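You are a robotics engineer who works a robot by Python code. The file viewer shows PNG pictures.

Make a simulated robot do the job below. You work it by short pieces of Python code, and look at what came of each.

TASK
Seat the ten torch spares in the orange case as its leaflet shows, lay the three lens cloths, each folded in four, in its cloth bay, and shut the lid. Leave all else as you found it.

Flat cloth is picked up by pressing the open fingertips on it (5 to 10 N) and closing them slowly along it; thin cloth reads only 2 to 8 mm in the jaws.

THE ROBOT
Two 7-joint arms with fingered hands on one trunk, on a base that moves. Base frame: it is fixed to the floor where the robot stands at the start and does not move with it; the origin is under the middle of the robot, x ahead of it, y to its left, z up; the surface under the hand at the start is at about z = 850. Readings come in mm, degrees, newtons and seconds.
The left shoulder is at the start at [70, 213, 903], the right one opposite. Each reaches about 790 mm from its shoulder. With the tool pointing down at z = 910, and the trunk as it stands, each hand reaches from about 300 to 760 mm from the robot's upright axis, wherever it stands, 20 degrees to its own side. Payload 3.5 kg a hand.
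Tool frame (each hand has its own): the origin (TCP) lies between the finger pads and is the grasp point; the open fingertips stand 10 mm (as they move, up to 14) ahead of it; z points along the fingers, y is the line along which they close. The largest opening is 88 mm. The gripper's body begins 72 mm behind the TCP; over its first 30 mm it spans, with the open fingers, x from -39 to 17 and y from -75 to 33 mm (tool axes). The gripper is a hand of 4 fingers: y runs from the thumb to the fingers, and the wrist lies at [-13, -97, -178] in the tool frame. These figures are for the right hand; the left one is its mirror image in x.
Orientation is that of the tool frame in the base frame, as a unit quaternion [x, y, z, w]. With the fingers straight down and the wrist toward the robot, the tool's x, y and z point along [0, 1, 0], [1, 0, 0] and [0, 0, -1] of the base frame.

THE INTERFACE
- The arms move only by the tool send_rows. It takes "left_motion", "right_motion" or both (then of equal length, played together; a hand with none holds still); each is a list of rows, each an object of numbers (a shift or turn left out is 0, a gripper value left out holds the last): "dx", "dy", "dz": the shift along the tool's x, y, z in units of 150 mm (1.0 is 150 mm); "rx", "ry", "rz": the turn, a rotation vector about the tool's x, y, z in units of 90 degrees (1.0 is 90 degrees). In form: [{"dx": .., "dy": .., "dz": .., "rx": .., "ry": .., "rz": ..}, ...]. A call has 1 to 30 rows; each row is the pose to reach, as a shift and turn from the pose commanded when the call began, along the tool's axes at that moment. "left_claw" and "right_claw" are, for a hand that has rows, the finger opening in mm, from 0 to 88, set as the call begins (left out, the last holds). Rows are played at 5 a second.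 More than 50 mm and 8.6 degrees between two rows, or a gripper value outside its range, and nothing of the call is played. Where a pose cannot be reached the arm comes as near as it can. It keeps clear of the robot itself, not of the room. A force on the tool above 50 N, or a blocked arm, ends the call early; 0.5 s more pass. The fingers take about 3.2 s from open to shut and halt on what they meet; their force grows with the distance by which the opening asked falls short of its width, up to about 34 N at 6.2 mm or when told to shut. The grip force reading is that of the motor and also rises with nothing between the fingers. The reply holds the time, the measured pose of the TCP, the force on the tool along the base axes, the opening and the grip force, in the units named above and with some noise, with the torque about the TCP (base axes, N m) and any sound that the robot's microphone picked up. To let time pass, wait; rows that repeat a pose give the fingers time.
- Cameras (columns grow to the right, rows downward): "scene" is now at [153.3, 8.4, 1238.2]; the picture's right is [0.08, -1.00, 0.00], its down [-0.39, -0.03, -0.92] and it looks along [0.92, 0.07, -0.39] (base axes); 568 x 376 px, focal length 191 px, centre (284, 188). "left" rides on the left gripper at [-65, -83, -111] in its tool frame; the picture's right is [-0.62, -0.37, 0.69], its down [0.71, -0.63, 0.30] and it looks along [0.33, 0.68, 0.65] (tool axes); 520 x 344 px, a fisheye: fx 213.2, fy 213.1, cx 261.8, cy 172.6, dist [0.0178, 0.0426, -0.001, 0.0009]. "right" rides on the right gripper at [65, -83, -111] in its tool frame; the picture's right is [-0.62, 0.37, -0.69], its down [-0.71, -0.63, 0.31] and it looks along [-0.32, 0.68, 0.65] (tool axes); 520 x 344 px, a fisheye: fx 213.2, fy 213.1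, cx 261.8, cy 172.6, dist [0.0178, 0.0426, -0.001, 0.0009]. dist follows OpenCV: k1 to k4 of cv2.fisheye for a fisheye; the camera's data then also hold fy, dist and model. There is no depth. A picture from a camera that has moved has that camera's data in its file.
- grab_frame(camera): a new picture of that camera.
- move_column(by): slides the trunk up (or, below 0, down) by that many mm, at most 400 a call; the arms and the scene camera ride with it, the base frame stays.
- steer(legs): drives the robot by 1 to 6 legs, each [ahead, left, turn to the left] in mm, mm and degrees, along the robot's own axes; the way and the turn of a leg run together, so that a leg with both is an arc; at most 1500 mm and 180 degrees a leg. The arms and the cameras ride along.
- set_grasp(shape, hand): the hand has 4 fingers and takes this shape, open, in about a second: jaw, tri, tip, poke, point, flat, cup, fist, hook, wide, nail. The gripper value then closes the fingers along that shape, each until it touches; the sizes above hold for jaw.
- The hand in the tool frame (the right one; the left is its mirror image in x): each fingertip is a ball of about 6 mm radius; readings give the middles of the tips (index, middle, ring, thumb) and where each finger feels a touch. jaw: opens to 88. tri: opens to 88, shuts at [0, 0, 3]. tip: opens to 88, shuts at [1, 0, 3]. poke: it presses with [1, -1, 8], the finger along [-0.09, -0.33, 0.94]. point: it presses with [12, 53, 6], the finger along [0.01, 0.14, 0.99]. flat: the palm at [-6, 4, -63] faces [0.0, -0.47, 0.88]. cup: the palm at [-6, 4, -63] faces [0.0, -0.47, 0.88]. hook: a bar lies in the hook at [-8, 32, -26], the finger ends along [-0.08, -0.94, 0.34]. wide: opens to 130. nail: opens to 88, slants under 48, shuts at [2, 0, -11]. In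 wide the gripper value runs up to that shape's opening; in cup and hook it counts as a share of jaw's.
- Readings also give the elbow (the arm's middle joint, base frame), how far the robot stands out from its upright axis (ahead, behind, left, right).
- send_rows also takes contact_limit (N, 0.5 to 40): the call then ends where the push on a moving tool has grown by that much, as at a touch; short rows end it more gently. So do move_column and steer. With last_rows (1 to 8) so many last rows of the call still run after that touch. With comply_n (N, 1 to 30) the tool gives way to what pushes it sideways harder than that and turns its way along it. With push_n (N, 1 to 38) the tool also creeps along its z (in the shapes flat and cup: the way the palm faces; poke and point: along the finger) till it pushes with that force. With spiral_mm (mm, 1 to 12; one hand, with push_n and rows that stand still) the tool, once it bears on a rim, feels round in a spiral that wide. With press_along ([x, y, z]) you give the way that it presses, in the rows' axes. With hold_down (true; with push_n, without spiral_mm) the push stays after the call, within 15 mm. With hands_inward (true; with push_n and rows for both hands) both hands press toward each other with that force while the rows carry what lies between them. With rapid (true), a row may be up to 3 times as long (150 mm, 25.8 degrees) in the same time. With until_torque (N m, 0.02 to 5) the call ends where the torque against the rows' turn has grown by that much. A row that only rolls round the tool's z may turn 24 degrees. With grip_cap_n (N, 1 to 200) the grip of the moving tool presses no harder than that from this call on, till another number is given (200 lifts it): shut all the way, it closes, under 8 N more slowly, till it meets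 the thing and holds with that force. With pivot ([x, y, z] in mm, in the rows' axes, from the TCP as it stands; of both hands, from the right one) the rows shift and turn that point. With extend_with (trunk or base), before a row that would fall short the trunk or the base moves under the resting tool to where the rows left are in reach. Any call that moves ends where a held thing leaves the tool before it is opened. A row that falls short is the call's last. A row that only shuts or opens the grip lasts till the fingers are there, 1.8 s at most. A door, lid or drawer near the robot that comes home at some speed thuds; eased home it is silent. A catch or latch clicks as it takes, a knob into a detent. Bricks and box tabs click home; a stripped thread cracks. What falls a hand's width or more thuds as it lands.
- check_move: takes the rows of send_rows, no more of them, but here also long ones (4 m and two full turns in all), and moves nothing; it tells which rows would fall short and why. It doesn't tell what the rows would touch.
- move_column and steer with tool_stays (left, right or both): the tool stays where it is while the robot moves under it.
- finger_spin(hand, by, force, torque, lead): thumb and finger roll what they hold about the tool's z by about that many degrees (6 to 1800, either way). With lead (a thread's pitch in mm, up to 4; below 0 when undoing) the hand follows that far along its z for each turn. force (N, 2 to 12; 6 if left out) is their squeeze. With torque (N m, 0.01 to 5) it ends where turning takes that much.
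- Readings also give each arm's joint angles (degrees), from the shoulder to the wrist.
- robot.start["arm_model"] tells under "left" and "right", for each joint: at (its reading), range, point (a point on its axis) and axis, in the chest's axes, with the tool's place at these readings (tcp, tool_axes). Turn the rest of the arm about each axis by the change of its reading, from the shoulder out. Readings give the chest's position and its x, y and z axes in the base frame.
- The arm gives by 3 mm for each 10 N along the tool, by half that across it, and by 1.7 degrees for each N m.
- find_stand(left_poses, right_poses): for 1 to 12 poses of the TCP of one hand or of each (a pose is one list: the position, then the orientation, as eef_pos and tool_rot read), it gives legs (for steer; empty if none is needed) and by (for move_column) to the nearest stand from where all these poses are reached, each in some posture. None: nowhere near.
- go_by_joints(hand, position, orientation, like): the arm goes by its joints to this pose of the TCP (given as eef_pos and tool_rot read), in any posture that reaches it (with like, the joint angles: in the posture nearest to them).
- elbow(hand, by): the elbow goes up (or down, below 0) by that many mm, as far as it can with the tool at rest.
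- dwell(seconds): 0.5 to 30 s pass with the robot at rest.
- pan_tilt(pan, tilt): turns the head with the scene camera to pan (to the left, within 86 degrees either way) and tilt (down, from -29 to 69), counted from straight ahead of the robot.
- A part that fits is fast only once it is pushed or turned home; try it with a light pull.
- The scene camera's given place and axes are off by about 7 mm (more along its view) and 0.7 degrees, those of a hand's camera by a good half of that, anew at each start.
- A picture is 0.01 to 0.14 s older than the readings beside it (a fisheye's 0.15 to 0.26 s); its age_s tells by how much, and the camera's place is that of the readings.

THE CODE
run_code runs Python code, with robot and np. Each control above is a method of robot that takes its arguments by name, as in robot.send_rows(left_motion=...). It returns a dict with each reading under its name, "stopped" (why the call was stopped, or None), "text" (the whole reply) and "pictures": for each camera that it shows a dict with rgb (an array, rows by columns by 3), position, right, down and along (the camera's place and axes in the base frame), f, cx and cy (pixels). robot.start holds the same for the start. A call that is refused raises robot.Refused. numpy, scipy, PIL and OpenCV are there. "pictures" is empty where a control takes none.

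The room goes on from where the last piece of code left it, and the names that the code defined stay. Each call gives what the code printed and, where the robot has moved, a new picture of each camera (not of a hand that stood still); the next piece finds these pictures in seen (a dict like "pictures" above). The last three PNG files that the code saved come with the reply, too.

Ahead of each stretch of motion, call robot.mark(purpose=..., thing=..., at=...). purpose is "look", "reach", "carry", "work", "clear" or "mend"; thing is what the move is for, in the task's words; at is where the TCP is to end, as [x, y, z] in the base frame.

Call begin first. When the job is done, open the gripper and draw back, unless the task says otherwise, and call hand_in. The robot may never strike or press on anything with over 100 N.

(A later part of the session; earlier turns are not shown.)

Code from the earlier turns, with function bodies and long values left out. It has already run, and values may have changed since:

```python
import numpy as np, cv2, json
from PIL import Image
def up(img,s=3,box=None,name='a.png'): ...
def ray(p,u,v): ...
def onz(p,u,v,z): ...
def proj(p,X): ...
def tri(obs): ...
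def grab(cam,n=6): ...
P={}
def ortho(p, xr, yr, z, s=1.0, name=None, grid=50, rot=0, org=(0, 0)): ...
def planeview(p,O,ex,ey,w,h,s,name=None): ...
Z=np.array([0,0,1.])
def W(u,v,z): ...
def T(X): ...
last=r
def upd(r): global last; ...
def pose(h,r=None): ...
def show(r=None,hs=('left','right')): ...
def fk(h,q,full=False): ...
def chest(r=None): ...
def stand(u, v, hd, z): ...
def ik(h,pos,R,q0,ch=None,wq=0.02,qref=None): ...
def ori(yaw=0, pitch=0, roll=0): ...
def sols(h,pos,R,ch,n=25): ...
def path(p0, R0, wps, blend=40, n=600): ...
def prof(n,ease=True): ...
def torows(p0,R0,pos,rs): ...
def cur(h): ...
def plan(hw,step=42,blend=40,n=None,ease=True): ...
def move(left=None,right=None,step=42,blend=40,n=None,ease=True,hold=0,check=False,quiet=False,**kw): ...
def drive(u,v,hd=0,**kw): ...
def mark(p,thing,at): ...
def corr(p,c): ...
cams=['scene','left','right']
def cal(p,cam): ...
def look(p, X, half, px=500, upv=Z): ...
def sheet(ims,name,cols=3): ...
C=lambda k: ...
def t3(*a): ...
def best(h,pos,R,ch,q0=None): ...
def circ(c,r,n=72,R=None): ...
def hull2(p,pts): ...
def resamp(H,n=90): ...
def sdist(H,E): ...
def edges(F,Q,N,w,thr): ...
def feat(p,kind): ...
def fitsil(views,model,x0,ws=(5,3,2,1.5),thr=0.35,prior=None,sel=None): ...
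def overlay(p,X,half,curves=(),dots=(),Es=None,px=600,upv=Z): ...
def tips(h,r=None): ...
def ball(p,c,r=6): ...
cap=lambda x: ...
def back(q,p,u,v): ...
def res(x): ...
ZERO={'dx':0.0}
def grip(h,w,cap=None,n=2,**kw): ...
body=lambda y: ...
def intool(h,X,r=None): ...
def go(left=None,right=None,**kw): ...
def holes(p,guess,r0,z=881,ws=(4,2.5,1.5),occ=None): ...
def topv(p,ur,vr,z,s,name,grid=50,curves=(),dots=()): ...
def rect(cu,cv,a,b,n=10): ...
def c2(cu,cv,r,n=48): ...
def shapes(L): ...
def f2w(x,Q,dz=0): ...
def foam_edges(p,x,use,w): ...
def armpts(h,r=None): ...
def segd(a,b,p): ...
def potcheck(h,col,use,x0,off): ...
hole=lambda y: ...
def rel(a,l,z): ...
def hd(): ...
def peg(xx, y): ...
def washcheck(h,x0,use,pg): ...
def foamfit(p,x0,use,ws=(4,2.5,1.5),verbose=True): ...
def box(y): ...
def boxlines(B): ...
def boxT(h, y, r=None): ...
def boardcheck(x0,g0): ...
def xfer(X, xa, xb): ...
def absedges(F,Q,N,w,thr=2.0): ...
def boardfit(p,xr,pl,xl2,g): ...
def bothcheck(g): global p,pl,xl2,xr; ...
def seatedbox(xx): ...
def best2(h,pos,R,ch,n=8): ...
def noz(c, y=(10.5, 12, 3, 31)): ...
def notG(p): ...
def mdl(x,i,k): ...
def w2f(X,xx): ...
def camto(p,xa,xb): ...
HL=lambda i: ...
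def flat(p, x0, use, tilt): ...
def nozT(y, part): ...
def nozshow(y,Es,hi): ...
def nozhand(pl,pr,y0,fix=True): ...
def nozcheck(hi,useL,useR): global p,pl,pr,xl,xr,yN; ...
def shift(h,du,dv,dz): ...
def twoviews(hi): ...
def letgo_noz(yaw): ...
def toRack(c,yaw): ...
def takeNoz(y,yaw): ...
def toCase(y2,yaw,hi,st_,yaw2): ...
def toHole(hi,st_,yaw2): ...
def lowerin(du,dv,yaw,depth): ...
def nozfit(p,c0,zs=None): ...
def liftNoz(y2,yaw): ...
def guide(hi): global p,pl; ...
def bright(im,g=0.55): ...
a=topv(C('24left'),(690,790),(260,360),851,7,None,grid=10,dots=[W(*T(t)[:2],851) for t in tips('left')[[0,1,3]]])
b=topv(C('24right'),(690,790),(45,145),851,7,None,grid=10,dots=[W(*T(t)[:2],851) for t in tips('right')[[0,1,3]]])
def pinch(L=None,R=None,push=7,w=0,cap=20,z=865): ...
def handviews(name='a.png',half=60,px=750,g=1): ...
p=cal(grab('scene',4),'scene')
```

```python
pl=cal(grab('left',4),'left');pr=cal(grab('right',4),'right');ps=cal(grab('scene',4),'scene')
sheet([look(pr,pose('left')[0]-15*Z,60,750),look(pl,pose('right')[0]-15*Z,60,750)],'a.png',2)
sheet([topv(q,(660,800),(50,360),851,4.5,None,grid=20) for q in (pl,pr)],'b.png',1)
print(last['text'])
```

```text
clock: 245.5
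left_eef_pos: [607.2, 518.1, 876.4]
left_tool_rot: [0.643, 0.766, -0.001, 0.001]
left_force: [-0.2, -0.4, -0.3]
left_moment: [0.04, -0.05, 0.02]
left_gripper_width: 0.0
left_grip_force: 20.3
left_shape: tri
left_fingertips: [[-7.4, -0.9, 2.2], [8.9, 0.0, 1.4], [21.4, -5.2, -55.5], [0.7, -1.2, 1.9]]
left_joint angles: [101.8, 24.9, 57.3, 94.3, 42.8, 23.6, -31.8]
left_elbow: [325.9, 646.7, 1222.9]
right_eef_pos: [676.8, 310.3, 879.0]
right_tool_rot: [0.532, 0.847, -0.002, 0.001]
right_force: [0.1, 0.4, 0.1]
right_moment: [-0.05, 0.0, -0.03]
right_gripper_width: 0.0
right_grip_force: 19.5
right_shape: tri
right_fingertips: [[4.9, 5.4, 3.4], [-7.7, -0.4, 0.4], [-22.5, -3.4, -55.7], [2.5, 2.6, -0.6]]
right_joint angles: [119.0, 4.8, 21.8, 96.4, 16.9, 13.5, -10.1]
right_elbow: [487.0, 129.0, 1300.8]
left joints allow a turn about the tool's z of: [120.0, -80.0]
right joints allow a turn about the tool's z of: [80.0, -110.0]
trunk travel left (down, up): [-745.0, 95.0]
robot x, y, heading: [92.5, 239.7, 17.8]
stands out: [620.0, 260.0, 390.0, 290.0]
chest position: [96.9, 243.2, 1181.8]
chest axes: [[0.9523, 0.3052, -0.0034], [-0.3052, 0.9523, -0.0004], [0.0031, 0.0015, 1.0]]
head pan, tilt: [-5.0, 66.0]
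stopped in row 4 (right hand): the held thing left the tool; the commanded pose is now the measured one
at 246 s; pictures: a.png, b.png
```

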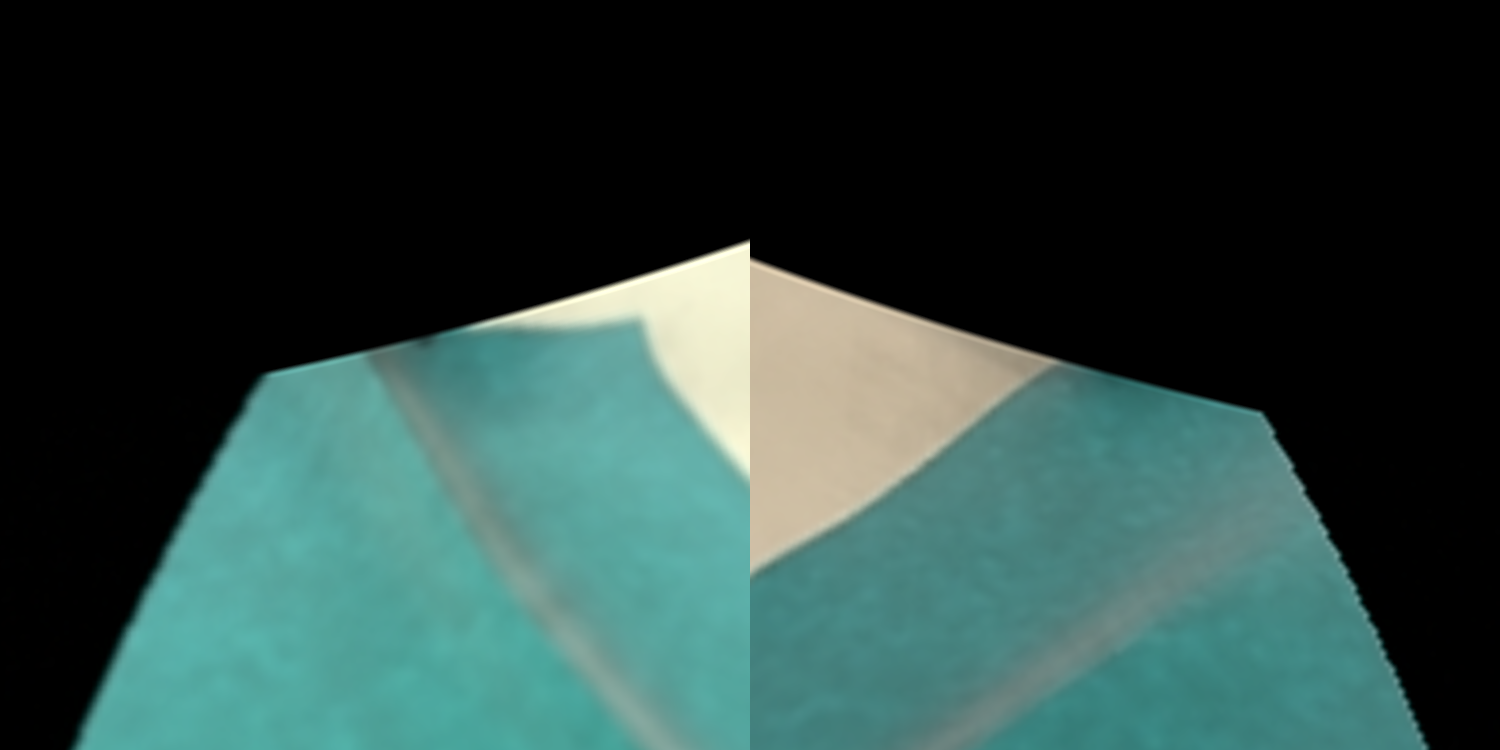

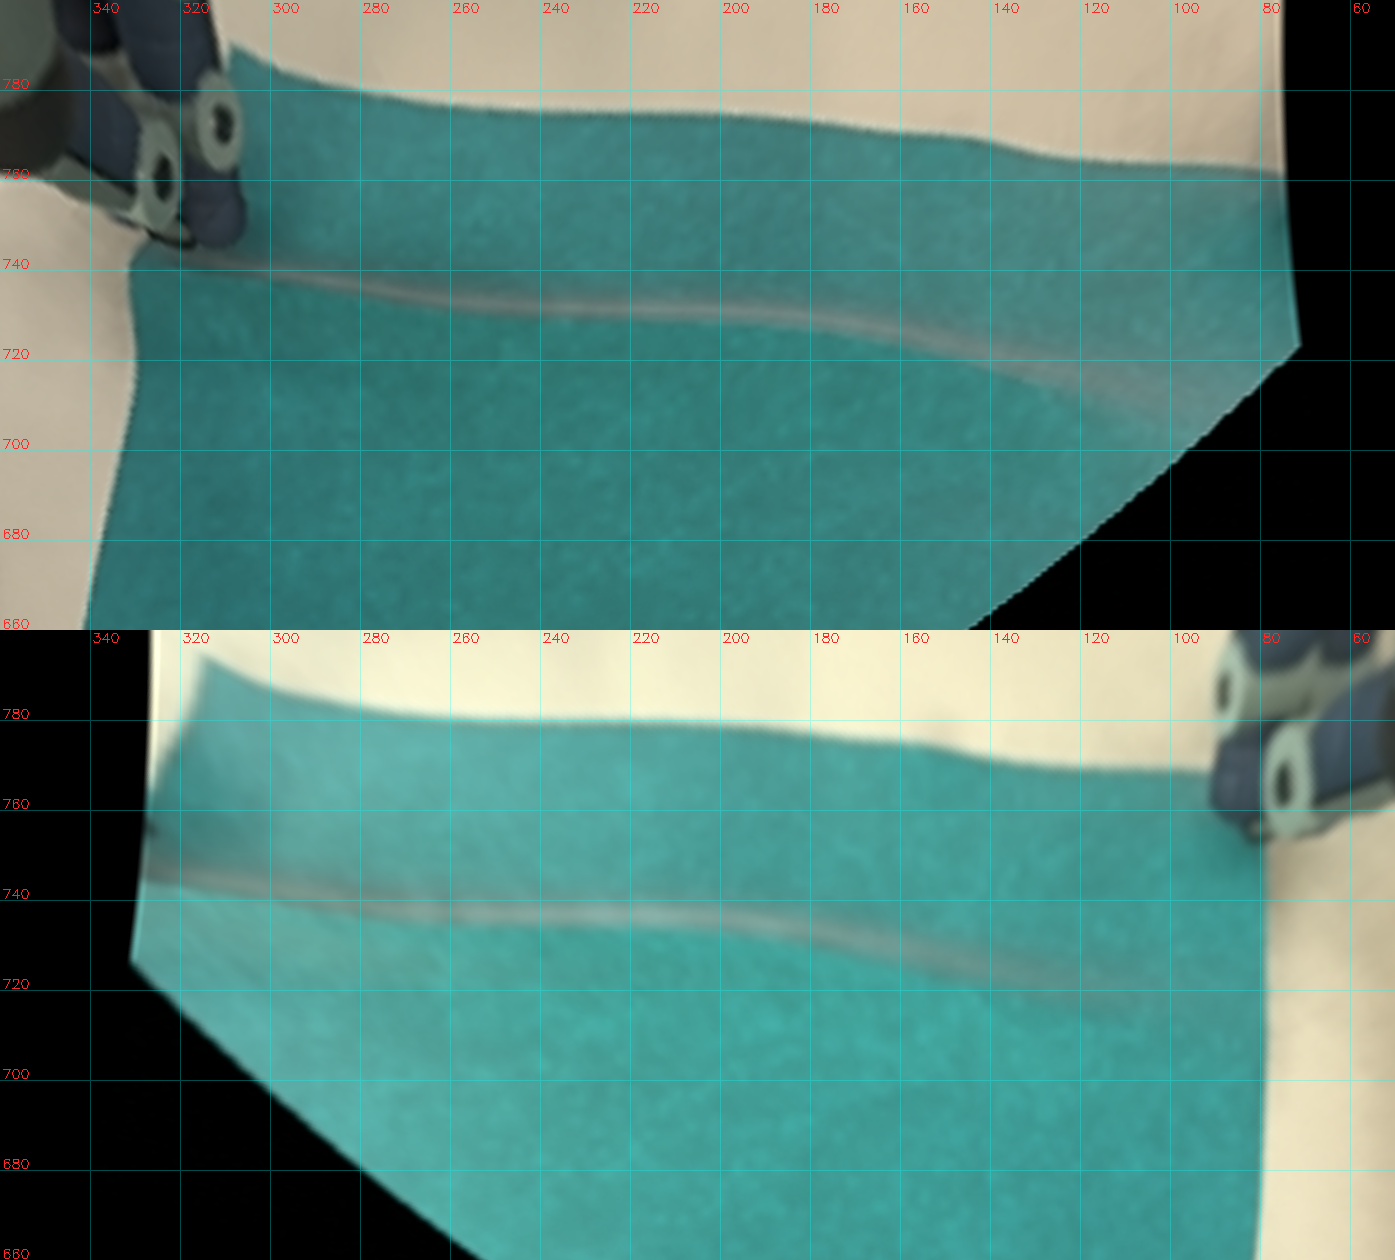

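```python
mark('mend','teal lens cloth',W(735,100,900))
go(left=[(W(745,303,900),ori(-8))],right=[(W(728,100,900),ori(0))],step=15,quiet=True)
upd(robot.set_grasp(shape='jaw',hand='left'));upd(robot.set_grasp(shape='jaw',hand='right'))
def three(ur,vr,s=3,z=851,grid=20):
    q={c:cal(grab(c,4),c) for c in cams}
    ims=[topv(q[c],ur,vr,z,s,None,grid=grid) for c in('left','scene','right')]
    sheet([ims[0],ims[2]],'a.png',2); Image.fromarray(topv(q['scene'],ur,vr,z,s*1.3,None,grid=grid)).save('b.png'); return q
q=three((490,810),(55,385),2.6)
```

```text
at 250 s; pictures: scene, right, left, a.png, b.png
```

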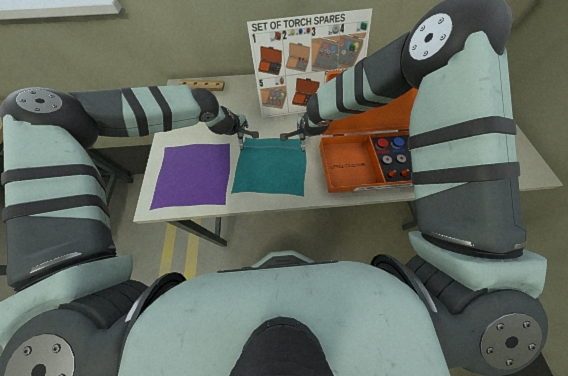

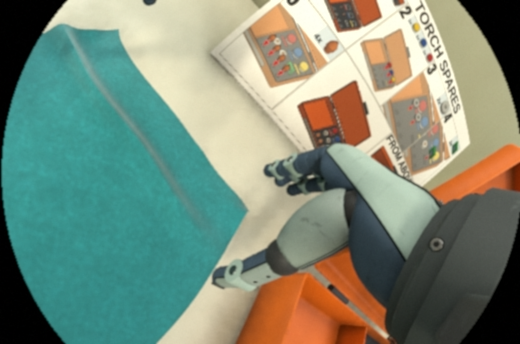

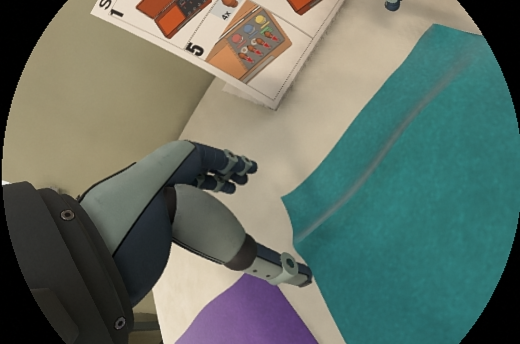

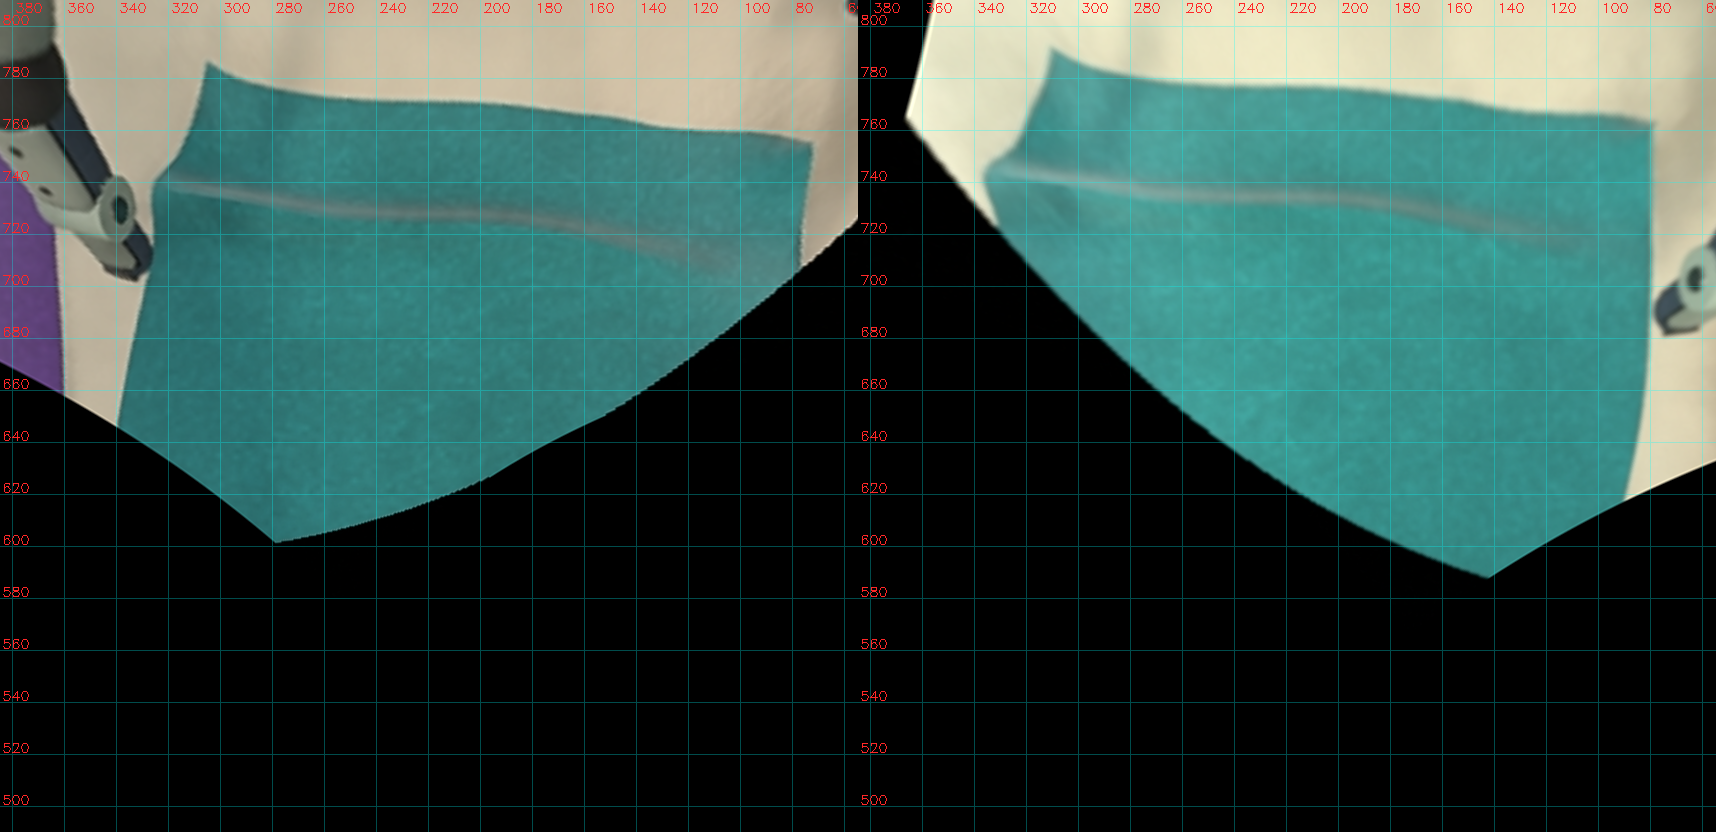

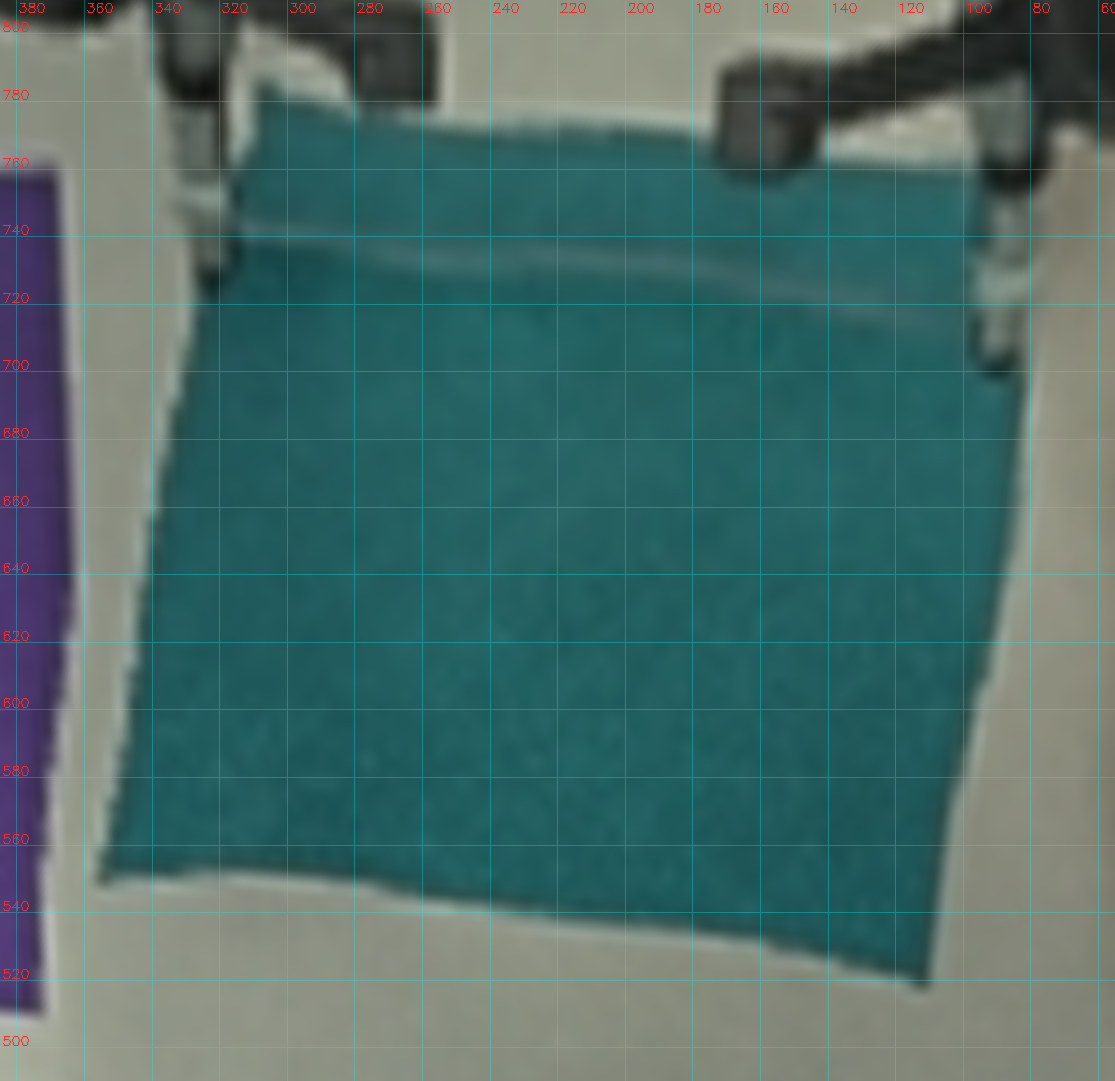

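```python
def pinch(L=None,R=None,push=9,op=56,z=866,via=14,nclose=9,cap=7,cap2=25):
    hs=[h for h,a in(('left',L),('right',R)) if a]
    go(left=[(W(L[0],L[1],z+via),ori(*L[2:])),(W(L[0],L[1],z),ori(*L[2:]))] if L else None,right=[(W(R[0],R[1],z+via),ori(*R[2:])),(W(R[0],R[1],z),ori(*R[2:]))] if R else None,step=9,blend=10,quiet=True,**{h+'_claw':op for h in hs})
    r=upd(robot.send_rows(**{h+'_motion':[dict(ZERO)]*5 for h in hs},push_n=push)); show(r,hs); print([r[h+'_fingertips'] for h in hs])
    r=upd(robot.send_rows(**{h+'_motion':[dict(ZERO)]*nclose for h in hs},**{h+'_claw':0 for h in hs},push_n=push,grip_cap_n=cap)); show(r,hs); print([r[h+'_fingertips'] for h in hs])
mark('mend','teal lens cloth',W(720,103,860))
pinch((737,296,-9),(720,103,-3))
handviews()
```

```text
t 252.8 stopped: None base [92.5, 239.7, 17.8] chest z 1181.7
left uvz [738.1 295.1 859.6] q [0.654, 0.757, 0.003, 0.002] F [0.0, -0.6, 9.6] M [0.0, 0.15, 0.02] w 54.7 g 0.1 J [99.7, 22.0, 55.6, 91.4, 39.4, 23.8, -33.3] elb [ 513.1  502.7 1213.8]
right uvz [720.6 102.7 863.1] q [0.611, 0.792, 0.007, 0.002] F [0.8, 0.8, 9.3] M [-0.1, -0.1, -0.02] w 54.2 g 0.0 J [116.6, -0.2, 25.3, 98.2, 28.0, 18.5, 7.1] elb [ 507.8    2.8 1291. ]
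  > left joints allow a turn about the tool's z of: [110.0, -80.0]
  > right joints allow a turn about the tool's z of: [70.0, -140.0]
[[[-5.5, 34.7, 2.3], [8.6, 34.2, 3.4], [22.5, 35.5, 0.0], [-0.1, -35.6, 1.8]], [[5.8, 32.7, 3.5], [-9.1, 34.2, 3.4], [-22.4, 35.1, -0.3], [-0.1, -35.5, 2.2]]]
t 257.7 stopped: None base [92.5, 239.7, 17.8] chest z 1181.8
left uvz [736.8 295.  860.1] q [0.654, 0.756, 0.001, 0.001] F [-0.6, 0.2, 7.6] M [-0.02, 0.11, -0.01] w 0.0 g 7.7 J [99.9, 21.9, 55.5, 91.4, 39.6, 23.6, -33.1] elb [ 513.1  502.7 1213.8]
right uvz [719.3 103.9 863.7] q [0.611, 0.792, 0.004, -0.001] F [-1.2, 0.4, 9.8] M [-0.1, 0.13, -0.04] w 0.0 g 7.2 J [116.7, -0.2, 25.4, 98.1, 27.9, 17.8, 7.0] elb [ 507.8    2.8 1291. ]
  > left joints allow a turn about the tool's z of: [110.0, -80.0]
  > right joints allow a turn about the tool's z of: [70.0, -140.0]
[[[-4.7, 1.6, 2.3], [10.1, 1.1, 3.0], [22.8, -2.4, 0.4], [-0.3, -12.8, 3.1]], [[5.3, 3.1, 4.0], [-9.6, 3.1, 2.5], [-22.8, -2.5, 0.6], [-0.4, -9.5, 2.7]]]
at 261 s; pictures: scene, right, left, a.png
```

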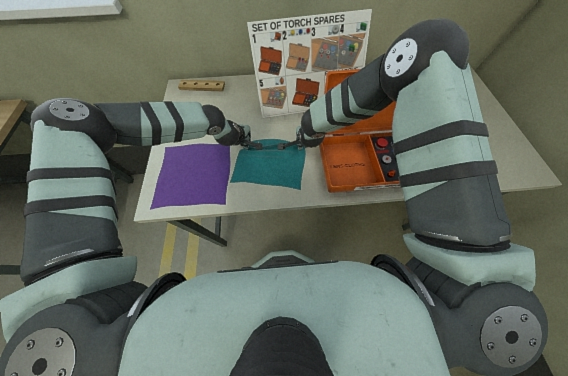

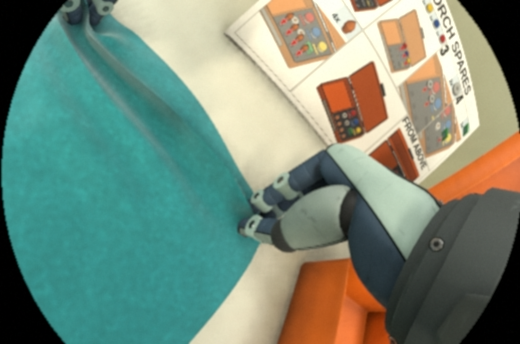

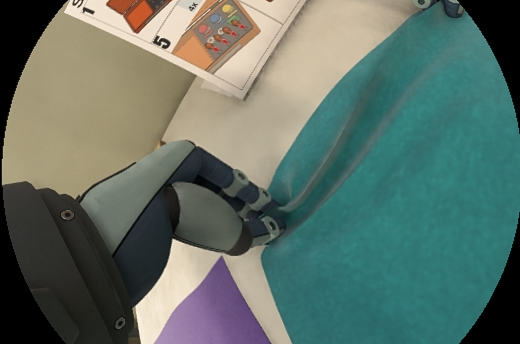

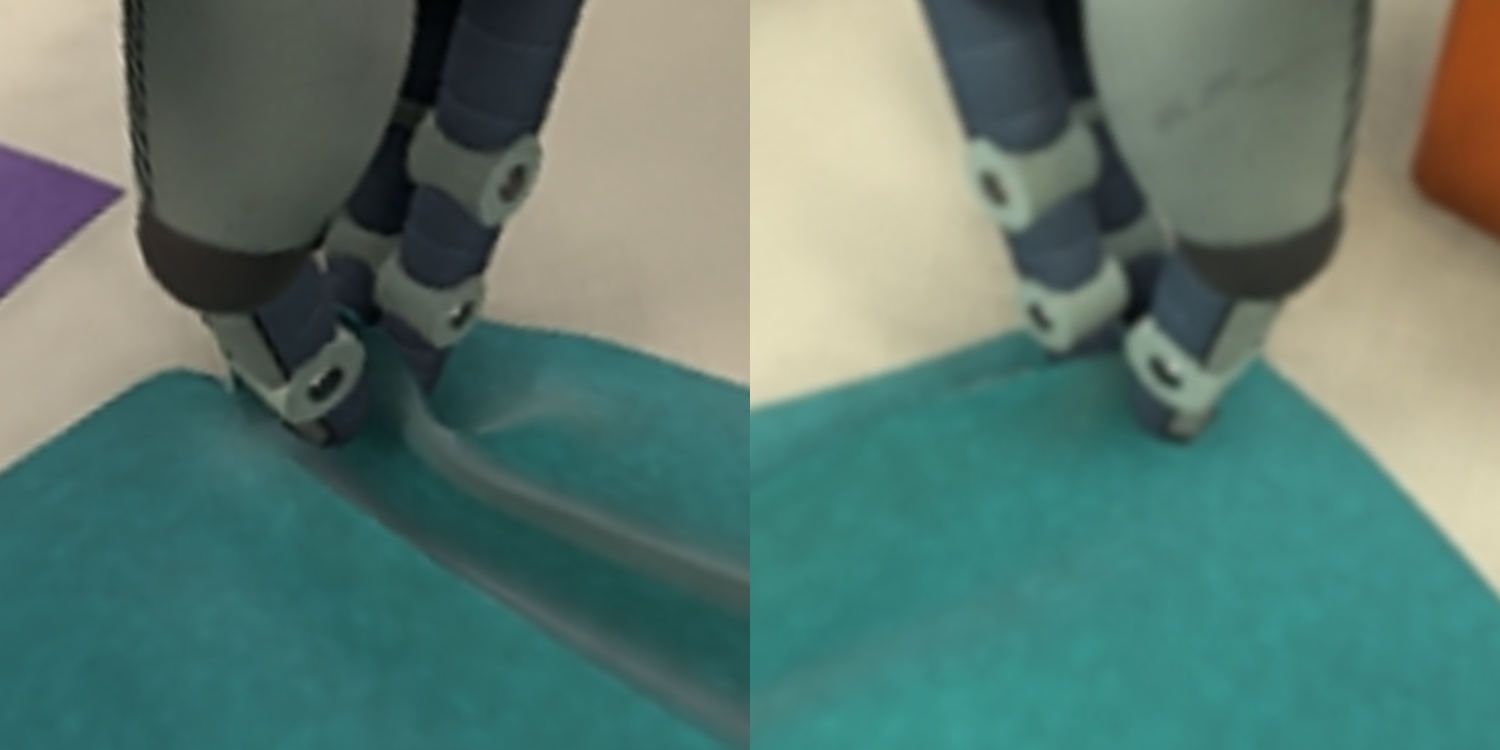

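```python
r=upd(robot.send_rows(left_motion=[dict(ZERO)]*2,right_motion=[dict(ZERO)]*2,left_claw=0,right_claw=0,grip_cap_n=18)); show(r)
mark('work','teal lens cloth',W(560,120,865))
go(left=[(W(731,295,895),ori(-9))],right=[(W(714,104,898),ori(-3))],step=8)
handviews(); print(last['left_fingertips'],last['right_fingertips'])
```

```text
t 265.1 stopped: None base [92.5, 239.7, 17.8] chest z 1182.1
left uvz [737.8 295.3 860.3] q [0.654, 0.757, 0.002, 0.002] F [0.0, 0.6, 7.9] M [-0.04, 0.11, -0.02] w 0.0 g 17.8 J [99.9, 21.9, 55.5, 91.4, 39.6, 23.7, -33.1] elb [ 513.1  502.7 1213.8]
right uvz [719.8 104.3 863.6] q [0.611, 0.792, 0.004, -0.001] F [-1.7, 1.1, 9.5] M [-0.09, 0.08, -0.05] w 0.0 g 18.0 J [116.7, -0.2, 25.4, 98.2, 28.0, 17.9, 7.1] elb [ 507.8    2.8 1291. ]
  > left joints allow a turn about the tool's z of: [110.0, -80.0]
  > right joints allow a turn about the tool's z of: [70.0, -140.0]
t 267.0 stopped: None base [92.5, 239.7, 17.8] chest z 1181.8
left uvz [730.3 295.9 890.2] q [0.651, 0.759, 0.0, -0.002] F [-0.1, -0.1, 0.0] M [0.0, -0.01, -0.02] w 0.0 g 18.0 J [104.5, 23.2, 56.8, 96.2, 44.3, 22.6, -29.3] elb [ 507.5  508.7 1237.1]
right uvz [714.3 103.1 894.1] q [0.611, 0.792, -0.002, 0.002] F [-0.1, 0.4, 0.0] M [-0.04, -0.03, -0.03] w 0.0 g 17.6 J [122.4, 0.4, 26.8, 102.4, 29.9, 15.6, 8.2] elb [4.9550e+02 2.0000e-01 1.3191e+03]
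  > left joints allow a turn about the tool's z of: [120.0, -80.0]
  > right joints allow a turn about the tool's z of: [70.0, -150.0]
[[-4.5, -0.1, 3.2], [11.2, -0.1, 3.4], [22.8, -2.4, 0.4], [-0.4, -10.4, 3.1]] [[5.3, 3.1, 4.0], [-11.0, 3.1, 4.7], [-22.8, -2.5, 0.6], [-1.1, -9.3, 2.8]]
at 268 s; pictures: scene, right, left, a.png
```

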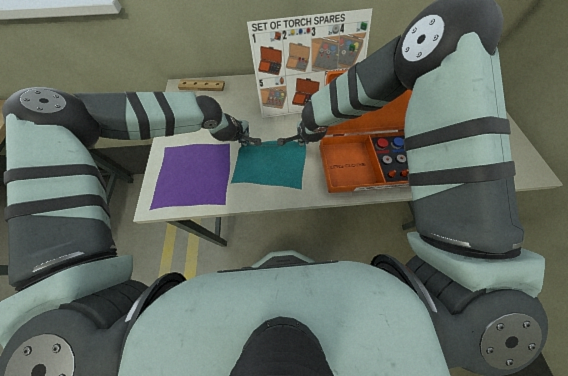

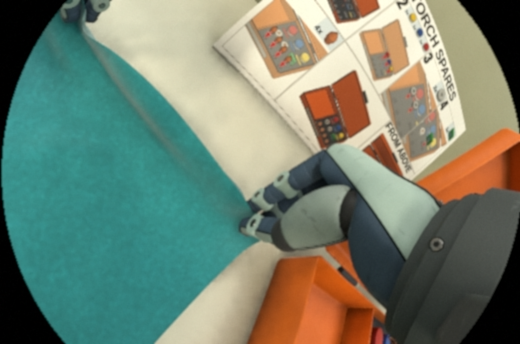

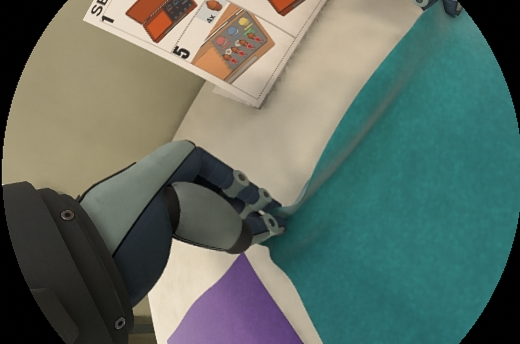

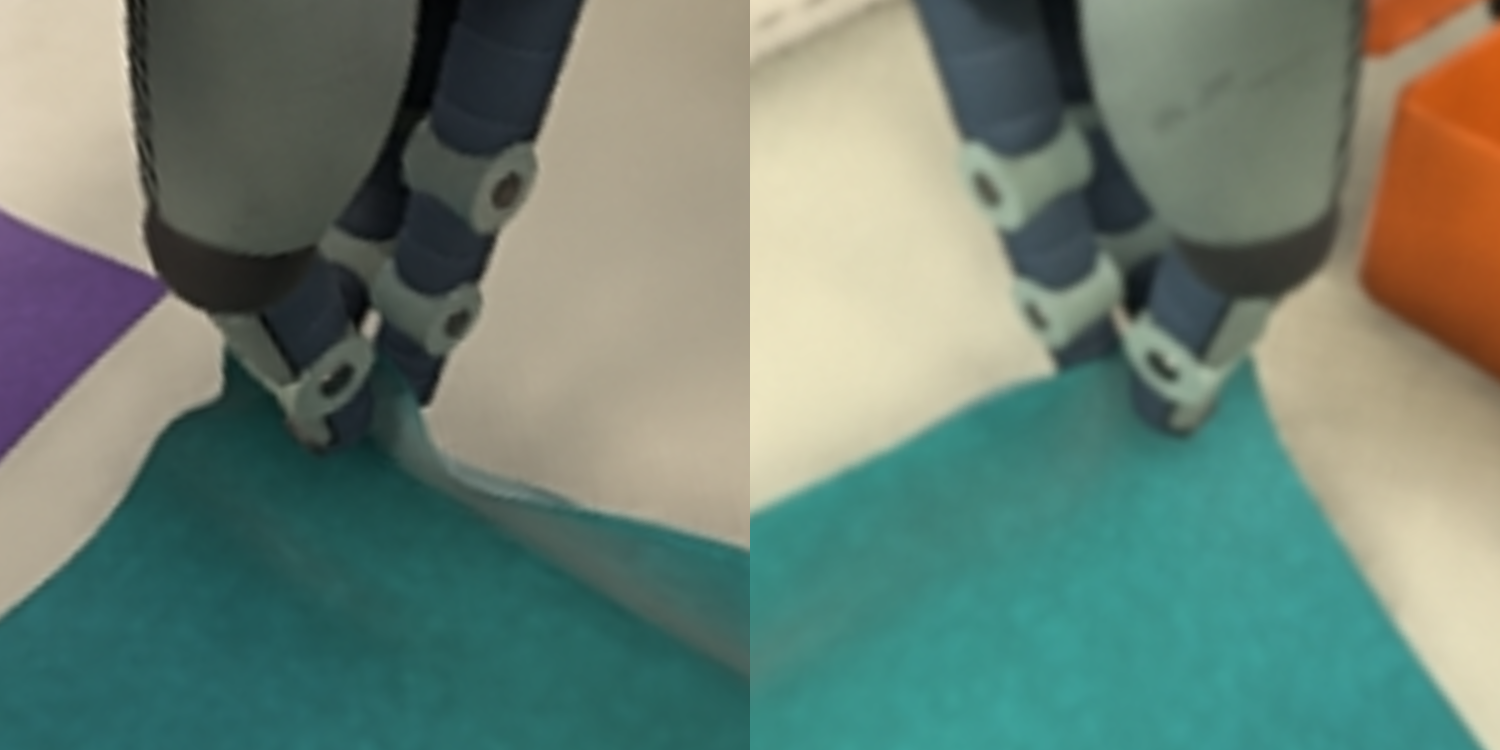

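```python
ps=cal(grab('scene',4),'scene'); topv(ps,(490,810),(55,385),851,3.2,'b.png',grid=20)
pl=cal(grab('left',4),'left');pr=cal(grab('right',4),'right')
sheet([look(pr,pose('left')[0]-25*Z,70,750),look(pl,pose('right')[0]-25*Z,70,750)],'a.png',2)
```

```text
at 268 s; pictures: b.png, a.png
```

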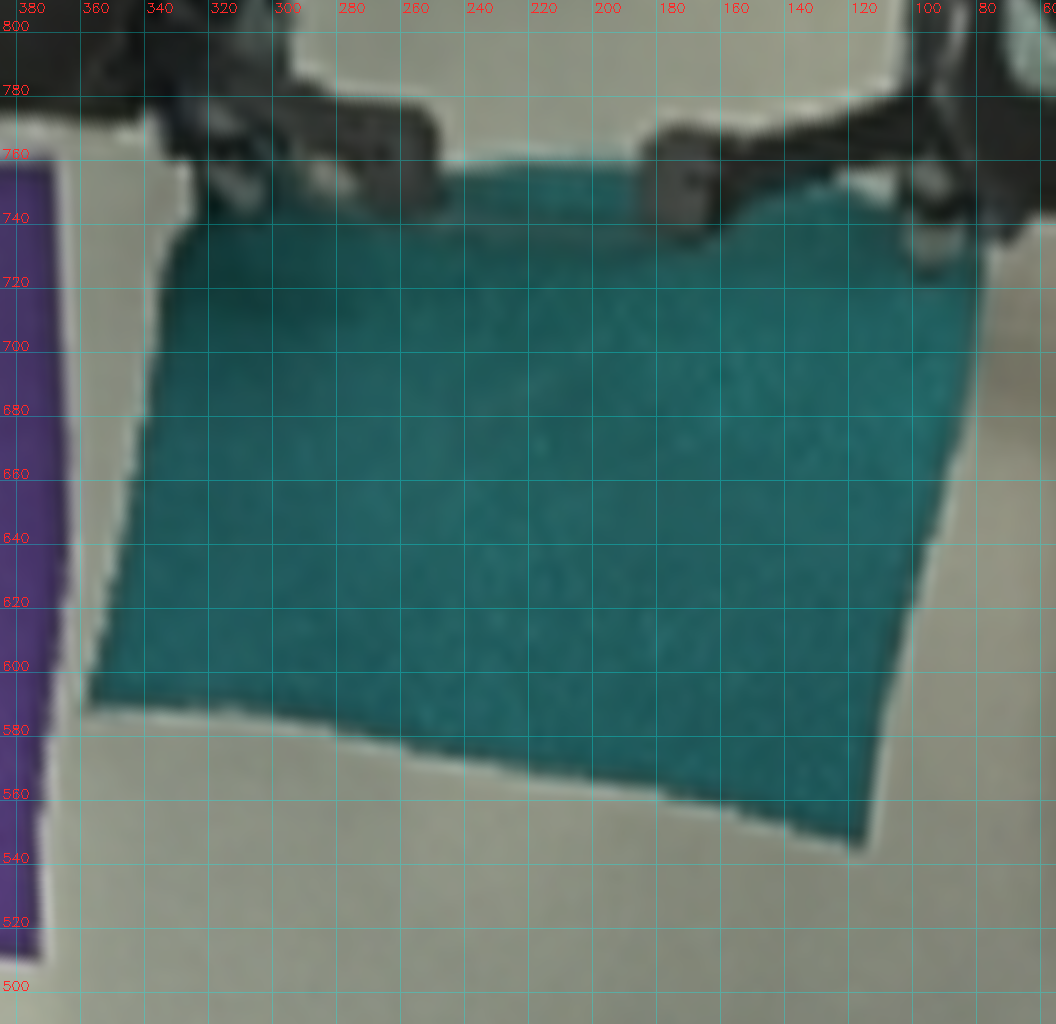

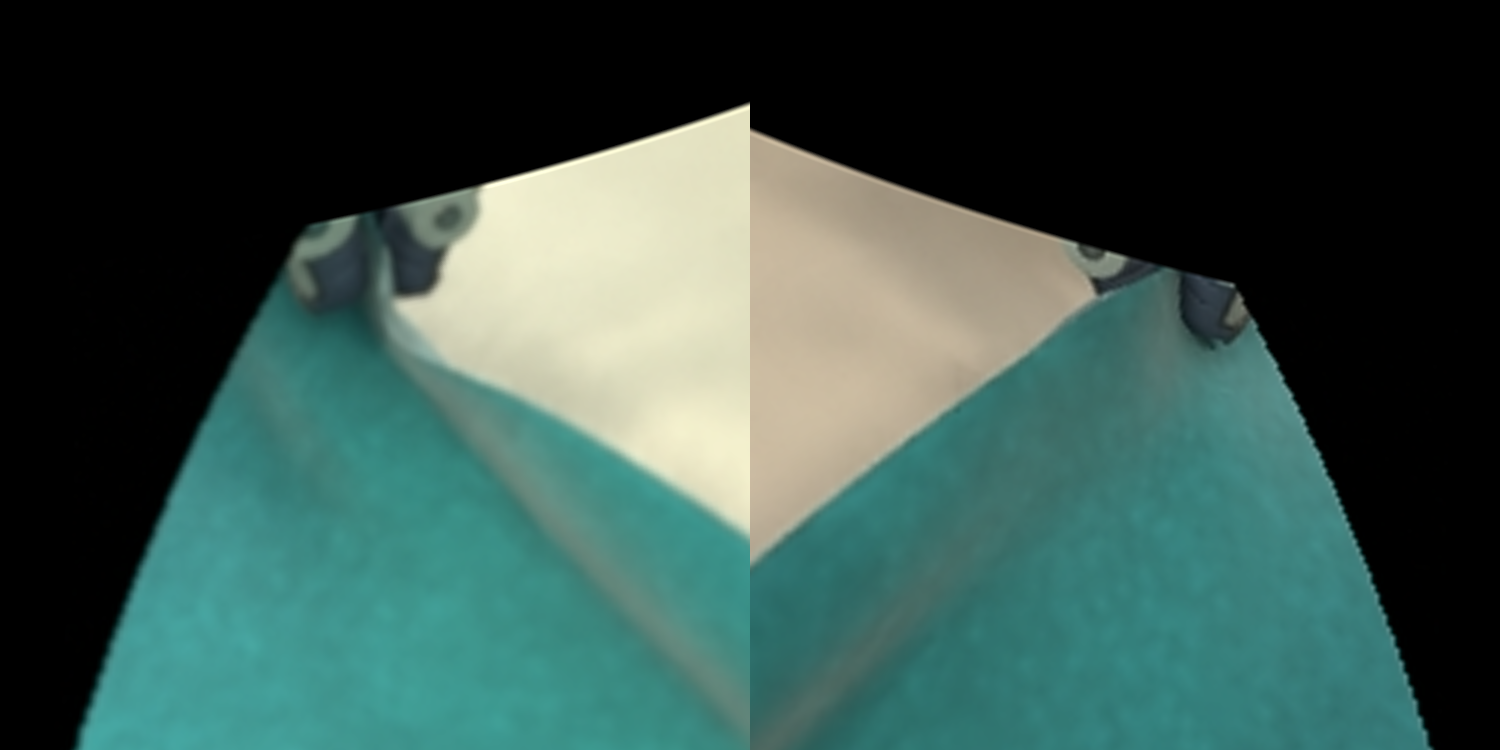

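```python
def cl(N,hdg,a,l,z):  # point a along the cloth's axis and l to the left of corner N
    h=np.radians(hdg); return W(N[0]+a*np.cos(h)-l*np.sin(h),N[1]+a*np.sin(h)+l*np.cos(h),z)
NL,NR=(589,358),(544,115)
mark('work','teal lens cloth',cl(NR,-10,35,25,875))
go(left=[(cl(NL,-10,135,-32,935),ori(-10,6)),(cl(NL,-10,90,-29,940),ori(-12,18)),(cl(NL,-10,42,-27,900),ori(-12,33))],right=[(cl(NR,-10,142,20,935),ori(-3,6)),(cl(NR,-10,90,23,940),ori(-3,18)),(cl(NR,-10,42,25,902),ori(-3,33))],step=18,blend=25)
handviews(half=90)
ps=cal(grab('scene',4),'scene'); topv(ps,(490,810),(55,385),851,3.2,'b.png',grid=20)
```

```text
Traceback (most recent call last):
  File "code96", line 6, in <module>
    go(left=[(cl(NL,-10,135,-32,935),ori(-10,6)),(cl(NL,-10,90,-29,940),ori(-12,18)),(cl(NL,-10,42,-27,900),ori(-12,33))],right=[(cl(NR,-10,142,20,935),ori(-3,6)),(cl(NR,-10,90,23,940),ori(-3,18)),(cl(NR,-10,42,25,902),ori(-3,33))],step=18,blend=25)
    ~~^^^^^^^^^^^^^^^^^^^^^^^^^^^^^^^^^^^^^^^^^^^^^^^^^^^^^^^^^^^^^^^^^^^^^^^^^^^^^^^^^^^^^^^^^^^^^^^^^^^^^^^^^^^^^^^^^^^^^^^^^^^^^^^^^^^^^^^^^^^^^^^^^^^^^^^^^^^^^^^^^^^^^^^^^^^^^^^^^^^^^^^^^^^^^^^^^^^^^^^^^^^^^^^^^^^^^^^^^^^^^^^^^^^^^^^^^^^^^^^^^^^
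  File "code21", line 6, in go
    if 'every row is in reach' not in t: raise RuntimeError(t)
                                         ^^^^^^^^^^^^^^^^^^^^^
RuntimeError: right hand would fall short: row 9, 10, 11, 12, 13 (row 9: the arm would meet the robot's body; short by 8.0 mm and 2.0 degrees; another posture of the arm reaches the last pose; with extend_with the robot looks for a place from which the rows are in reach)
left fingertips at the last pose, as now bent (base frame): [[500.0, 494.0, 897.0], [498.0, 510.0, 897.0], [494.0, 521.0, 898.0], [490.0, 497.0, 891.0]]
right fingertips at the last pose, as now bent (base frame): [[525.0, 311.0, 900.0], [529.0, 296.0, 900.0], [526.0, 283.0, 900.0], [516.0, 303.0, 894.0]]
at 268 s; pictures: scene
```

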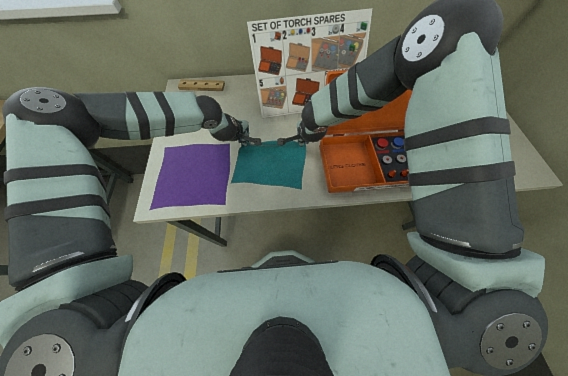

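```python
import io,contextlib
def ok(left=None,right=None,**kw):
    with contextlib.redirect_stdout(io.StringIO()): t=move(left,right,check=True,**kw)
    return [l for l in t.split('\n') if 'fingertips' not in l]
def arc(pm,yl,yr):
    return dict(left=[(cl(NL,-10,135,-32,935),ori(-10,pm*.2)),(cl(NL,-10,90,-29,940),ori(yl,pm*.55)),(cl(NL,-10,42,-27,900),ori(yl,pm))],right=[(cl(NR,-10,142,20,935),ori(-1,pm*.2)),(cl(NR,-10,90,23,940),ori(yr,pm*.55)),(cl(NR,-10,42,25,902),ori(yr,pm))])
for a in ((33,-15,5),(33,-20,10),(22,-12,-3),(22,-15,5),(12,-12,-3),(0,-12,-3)): print(a,ok(**arc(*a),step=18,blend=25))
print('right only',ok(right=arc(33,-12,-3)['right'],step=18,blend=25))
```

```text
(33, -15, 5) ["right hand would fall short: row 11, 12, 13, 14 (row 11: the arm can't take that pose from this posture; short by 11.0 mm and 3.0 degrees; another posture of the arm reaches the last pose; with extend_with the robot looks for a place from which the rows are in reach)"]
(33, -20, 10) ["right hand would fall short: row 12, 13, 14, 15 (row 12: the arm would meet the robot's body; short by 6.0 mm and 1.0 degrees; another posture of the arm reaches the last pose; with extend_with the robot looks for a place from which the rows are in reach)"]
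(22, -12, -3) ["right hand would fall short: row 10, 11 (row 10: the arm would meet the robot's body; short by 13.0 mm and 2.0 degrees; another posture of the arm reaches the last pose; with extend_with the robot looks for a place from which the rows are in reach)"]
(22, -15, 5) ["right hand would fall short: row 10, 11 (row 10: the arm would meet the robot's body; short by 4.0 mm and 1.0 degrees; another posture of the arm reaches the last pose; with extend_with the robot looks for a place from which the rows are in reach)"]
(12, -12, -3) ['every row is in reach']
(0, -12, -3) ['every row is in reach']
right only ["right hand would fall short: row 9, 10, 11, 12, 13 (row 9: the arm would meet the robot's body; short by 8.0 mm and 2.0 degrees; another posture of the arm reaches the last pose; with extend_with the robot looks for a place from which the rows are in reach)"]
at 268 s; pictures: scene
```

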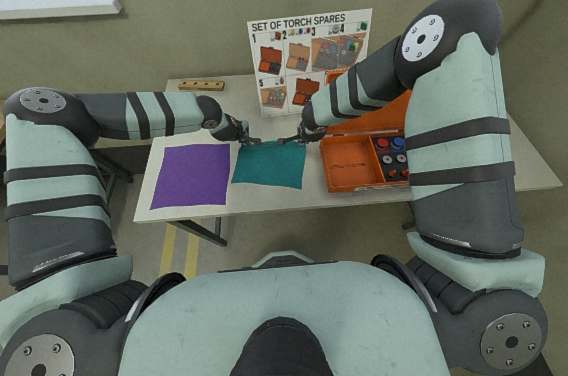

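```python
print(NL,NR)
show(last,['left','right'])
```

```text
(589, 358) (544, 115)
t 267.0 stopped: None base [92.5, 239.7, 17.8] chest z 1181.8
left uvz [730.3 295.9 890.2] q [0.651, 0.759, 0.0, -0.002] F [-0.1, -0.1, 0.0] M [0.0, -0.01, -0.02] w 0.0 g 18.0 J [104.5, 23.2, 56.8, 96.2, 44.3, 22.6, -29.3] elb [ 507.5  508.7 1237.1]
right uvz [714.3 103.1 894.1] q [0.611, 0.792, -0.002, 0.002] F [-0.1, 0.4, 0.0] M [-0.04, -0.03, -0.03] w 0.0 g 17.6 J [122.4, 0.4, 26.8, 102.4, 29.9, 15.6, 8.2] elb [4.9550e+02 2.0000e-01 1.3191e+03]
  > left joints allow a turn about the tool's z of: [120.0, -80.0]
  > right joints allow a turn about the tool's z of: [70.0, -150.0]
at 268 s; pictures: none, as the robot has not moved
```

```python
q=three((460,860),(40,660),s=1.6)
handviews('c.png',half=130,px=700)
```

```text
at 268 s; pictures: a.png, b.png, c.png
```

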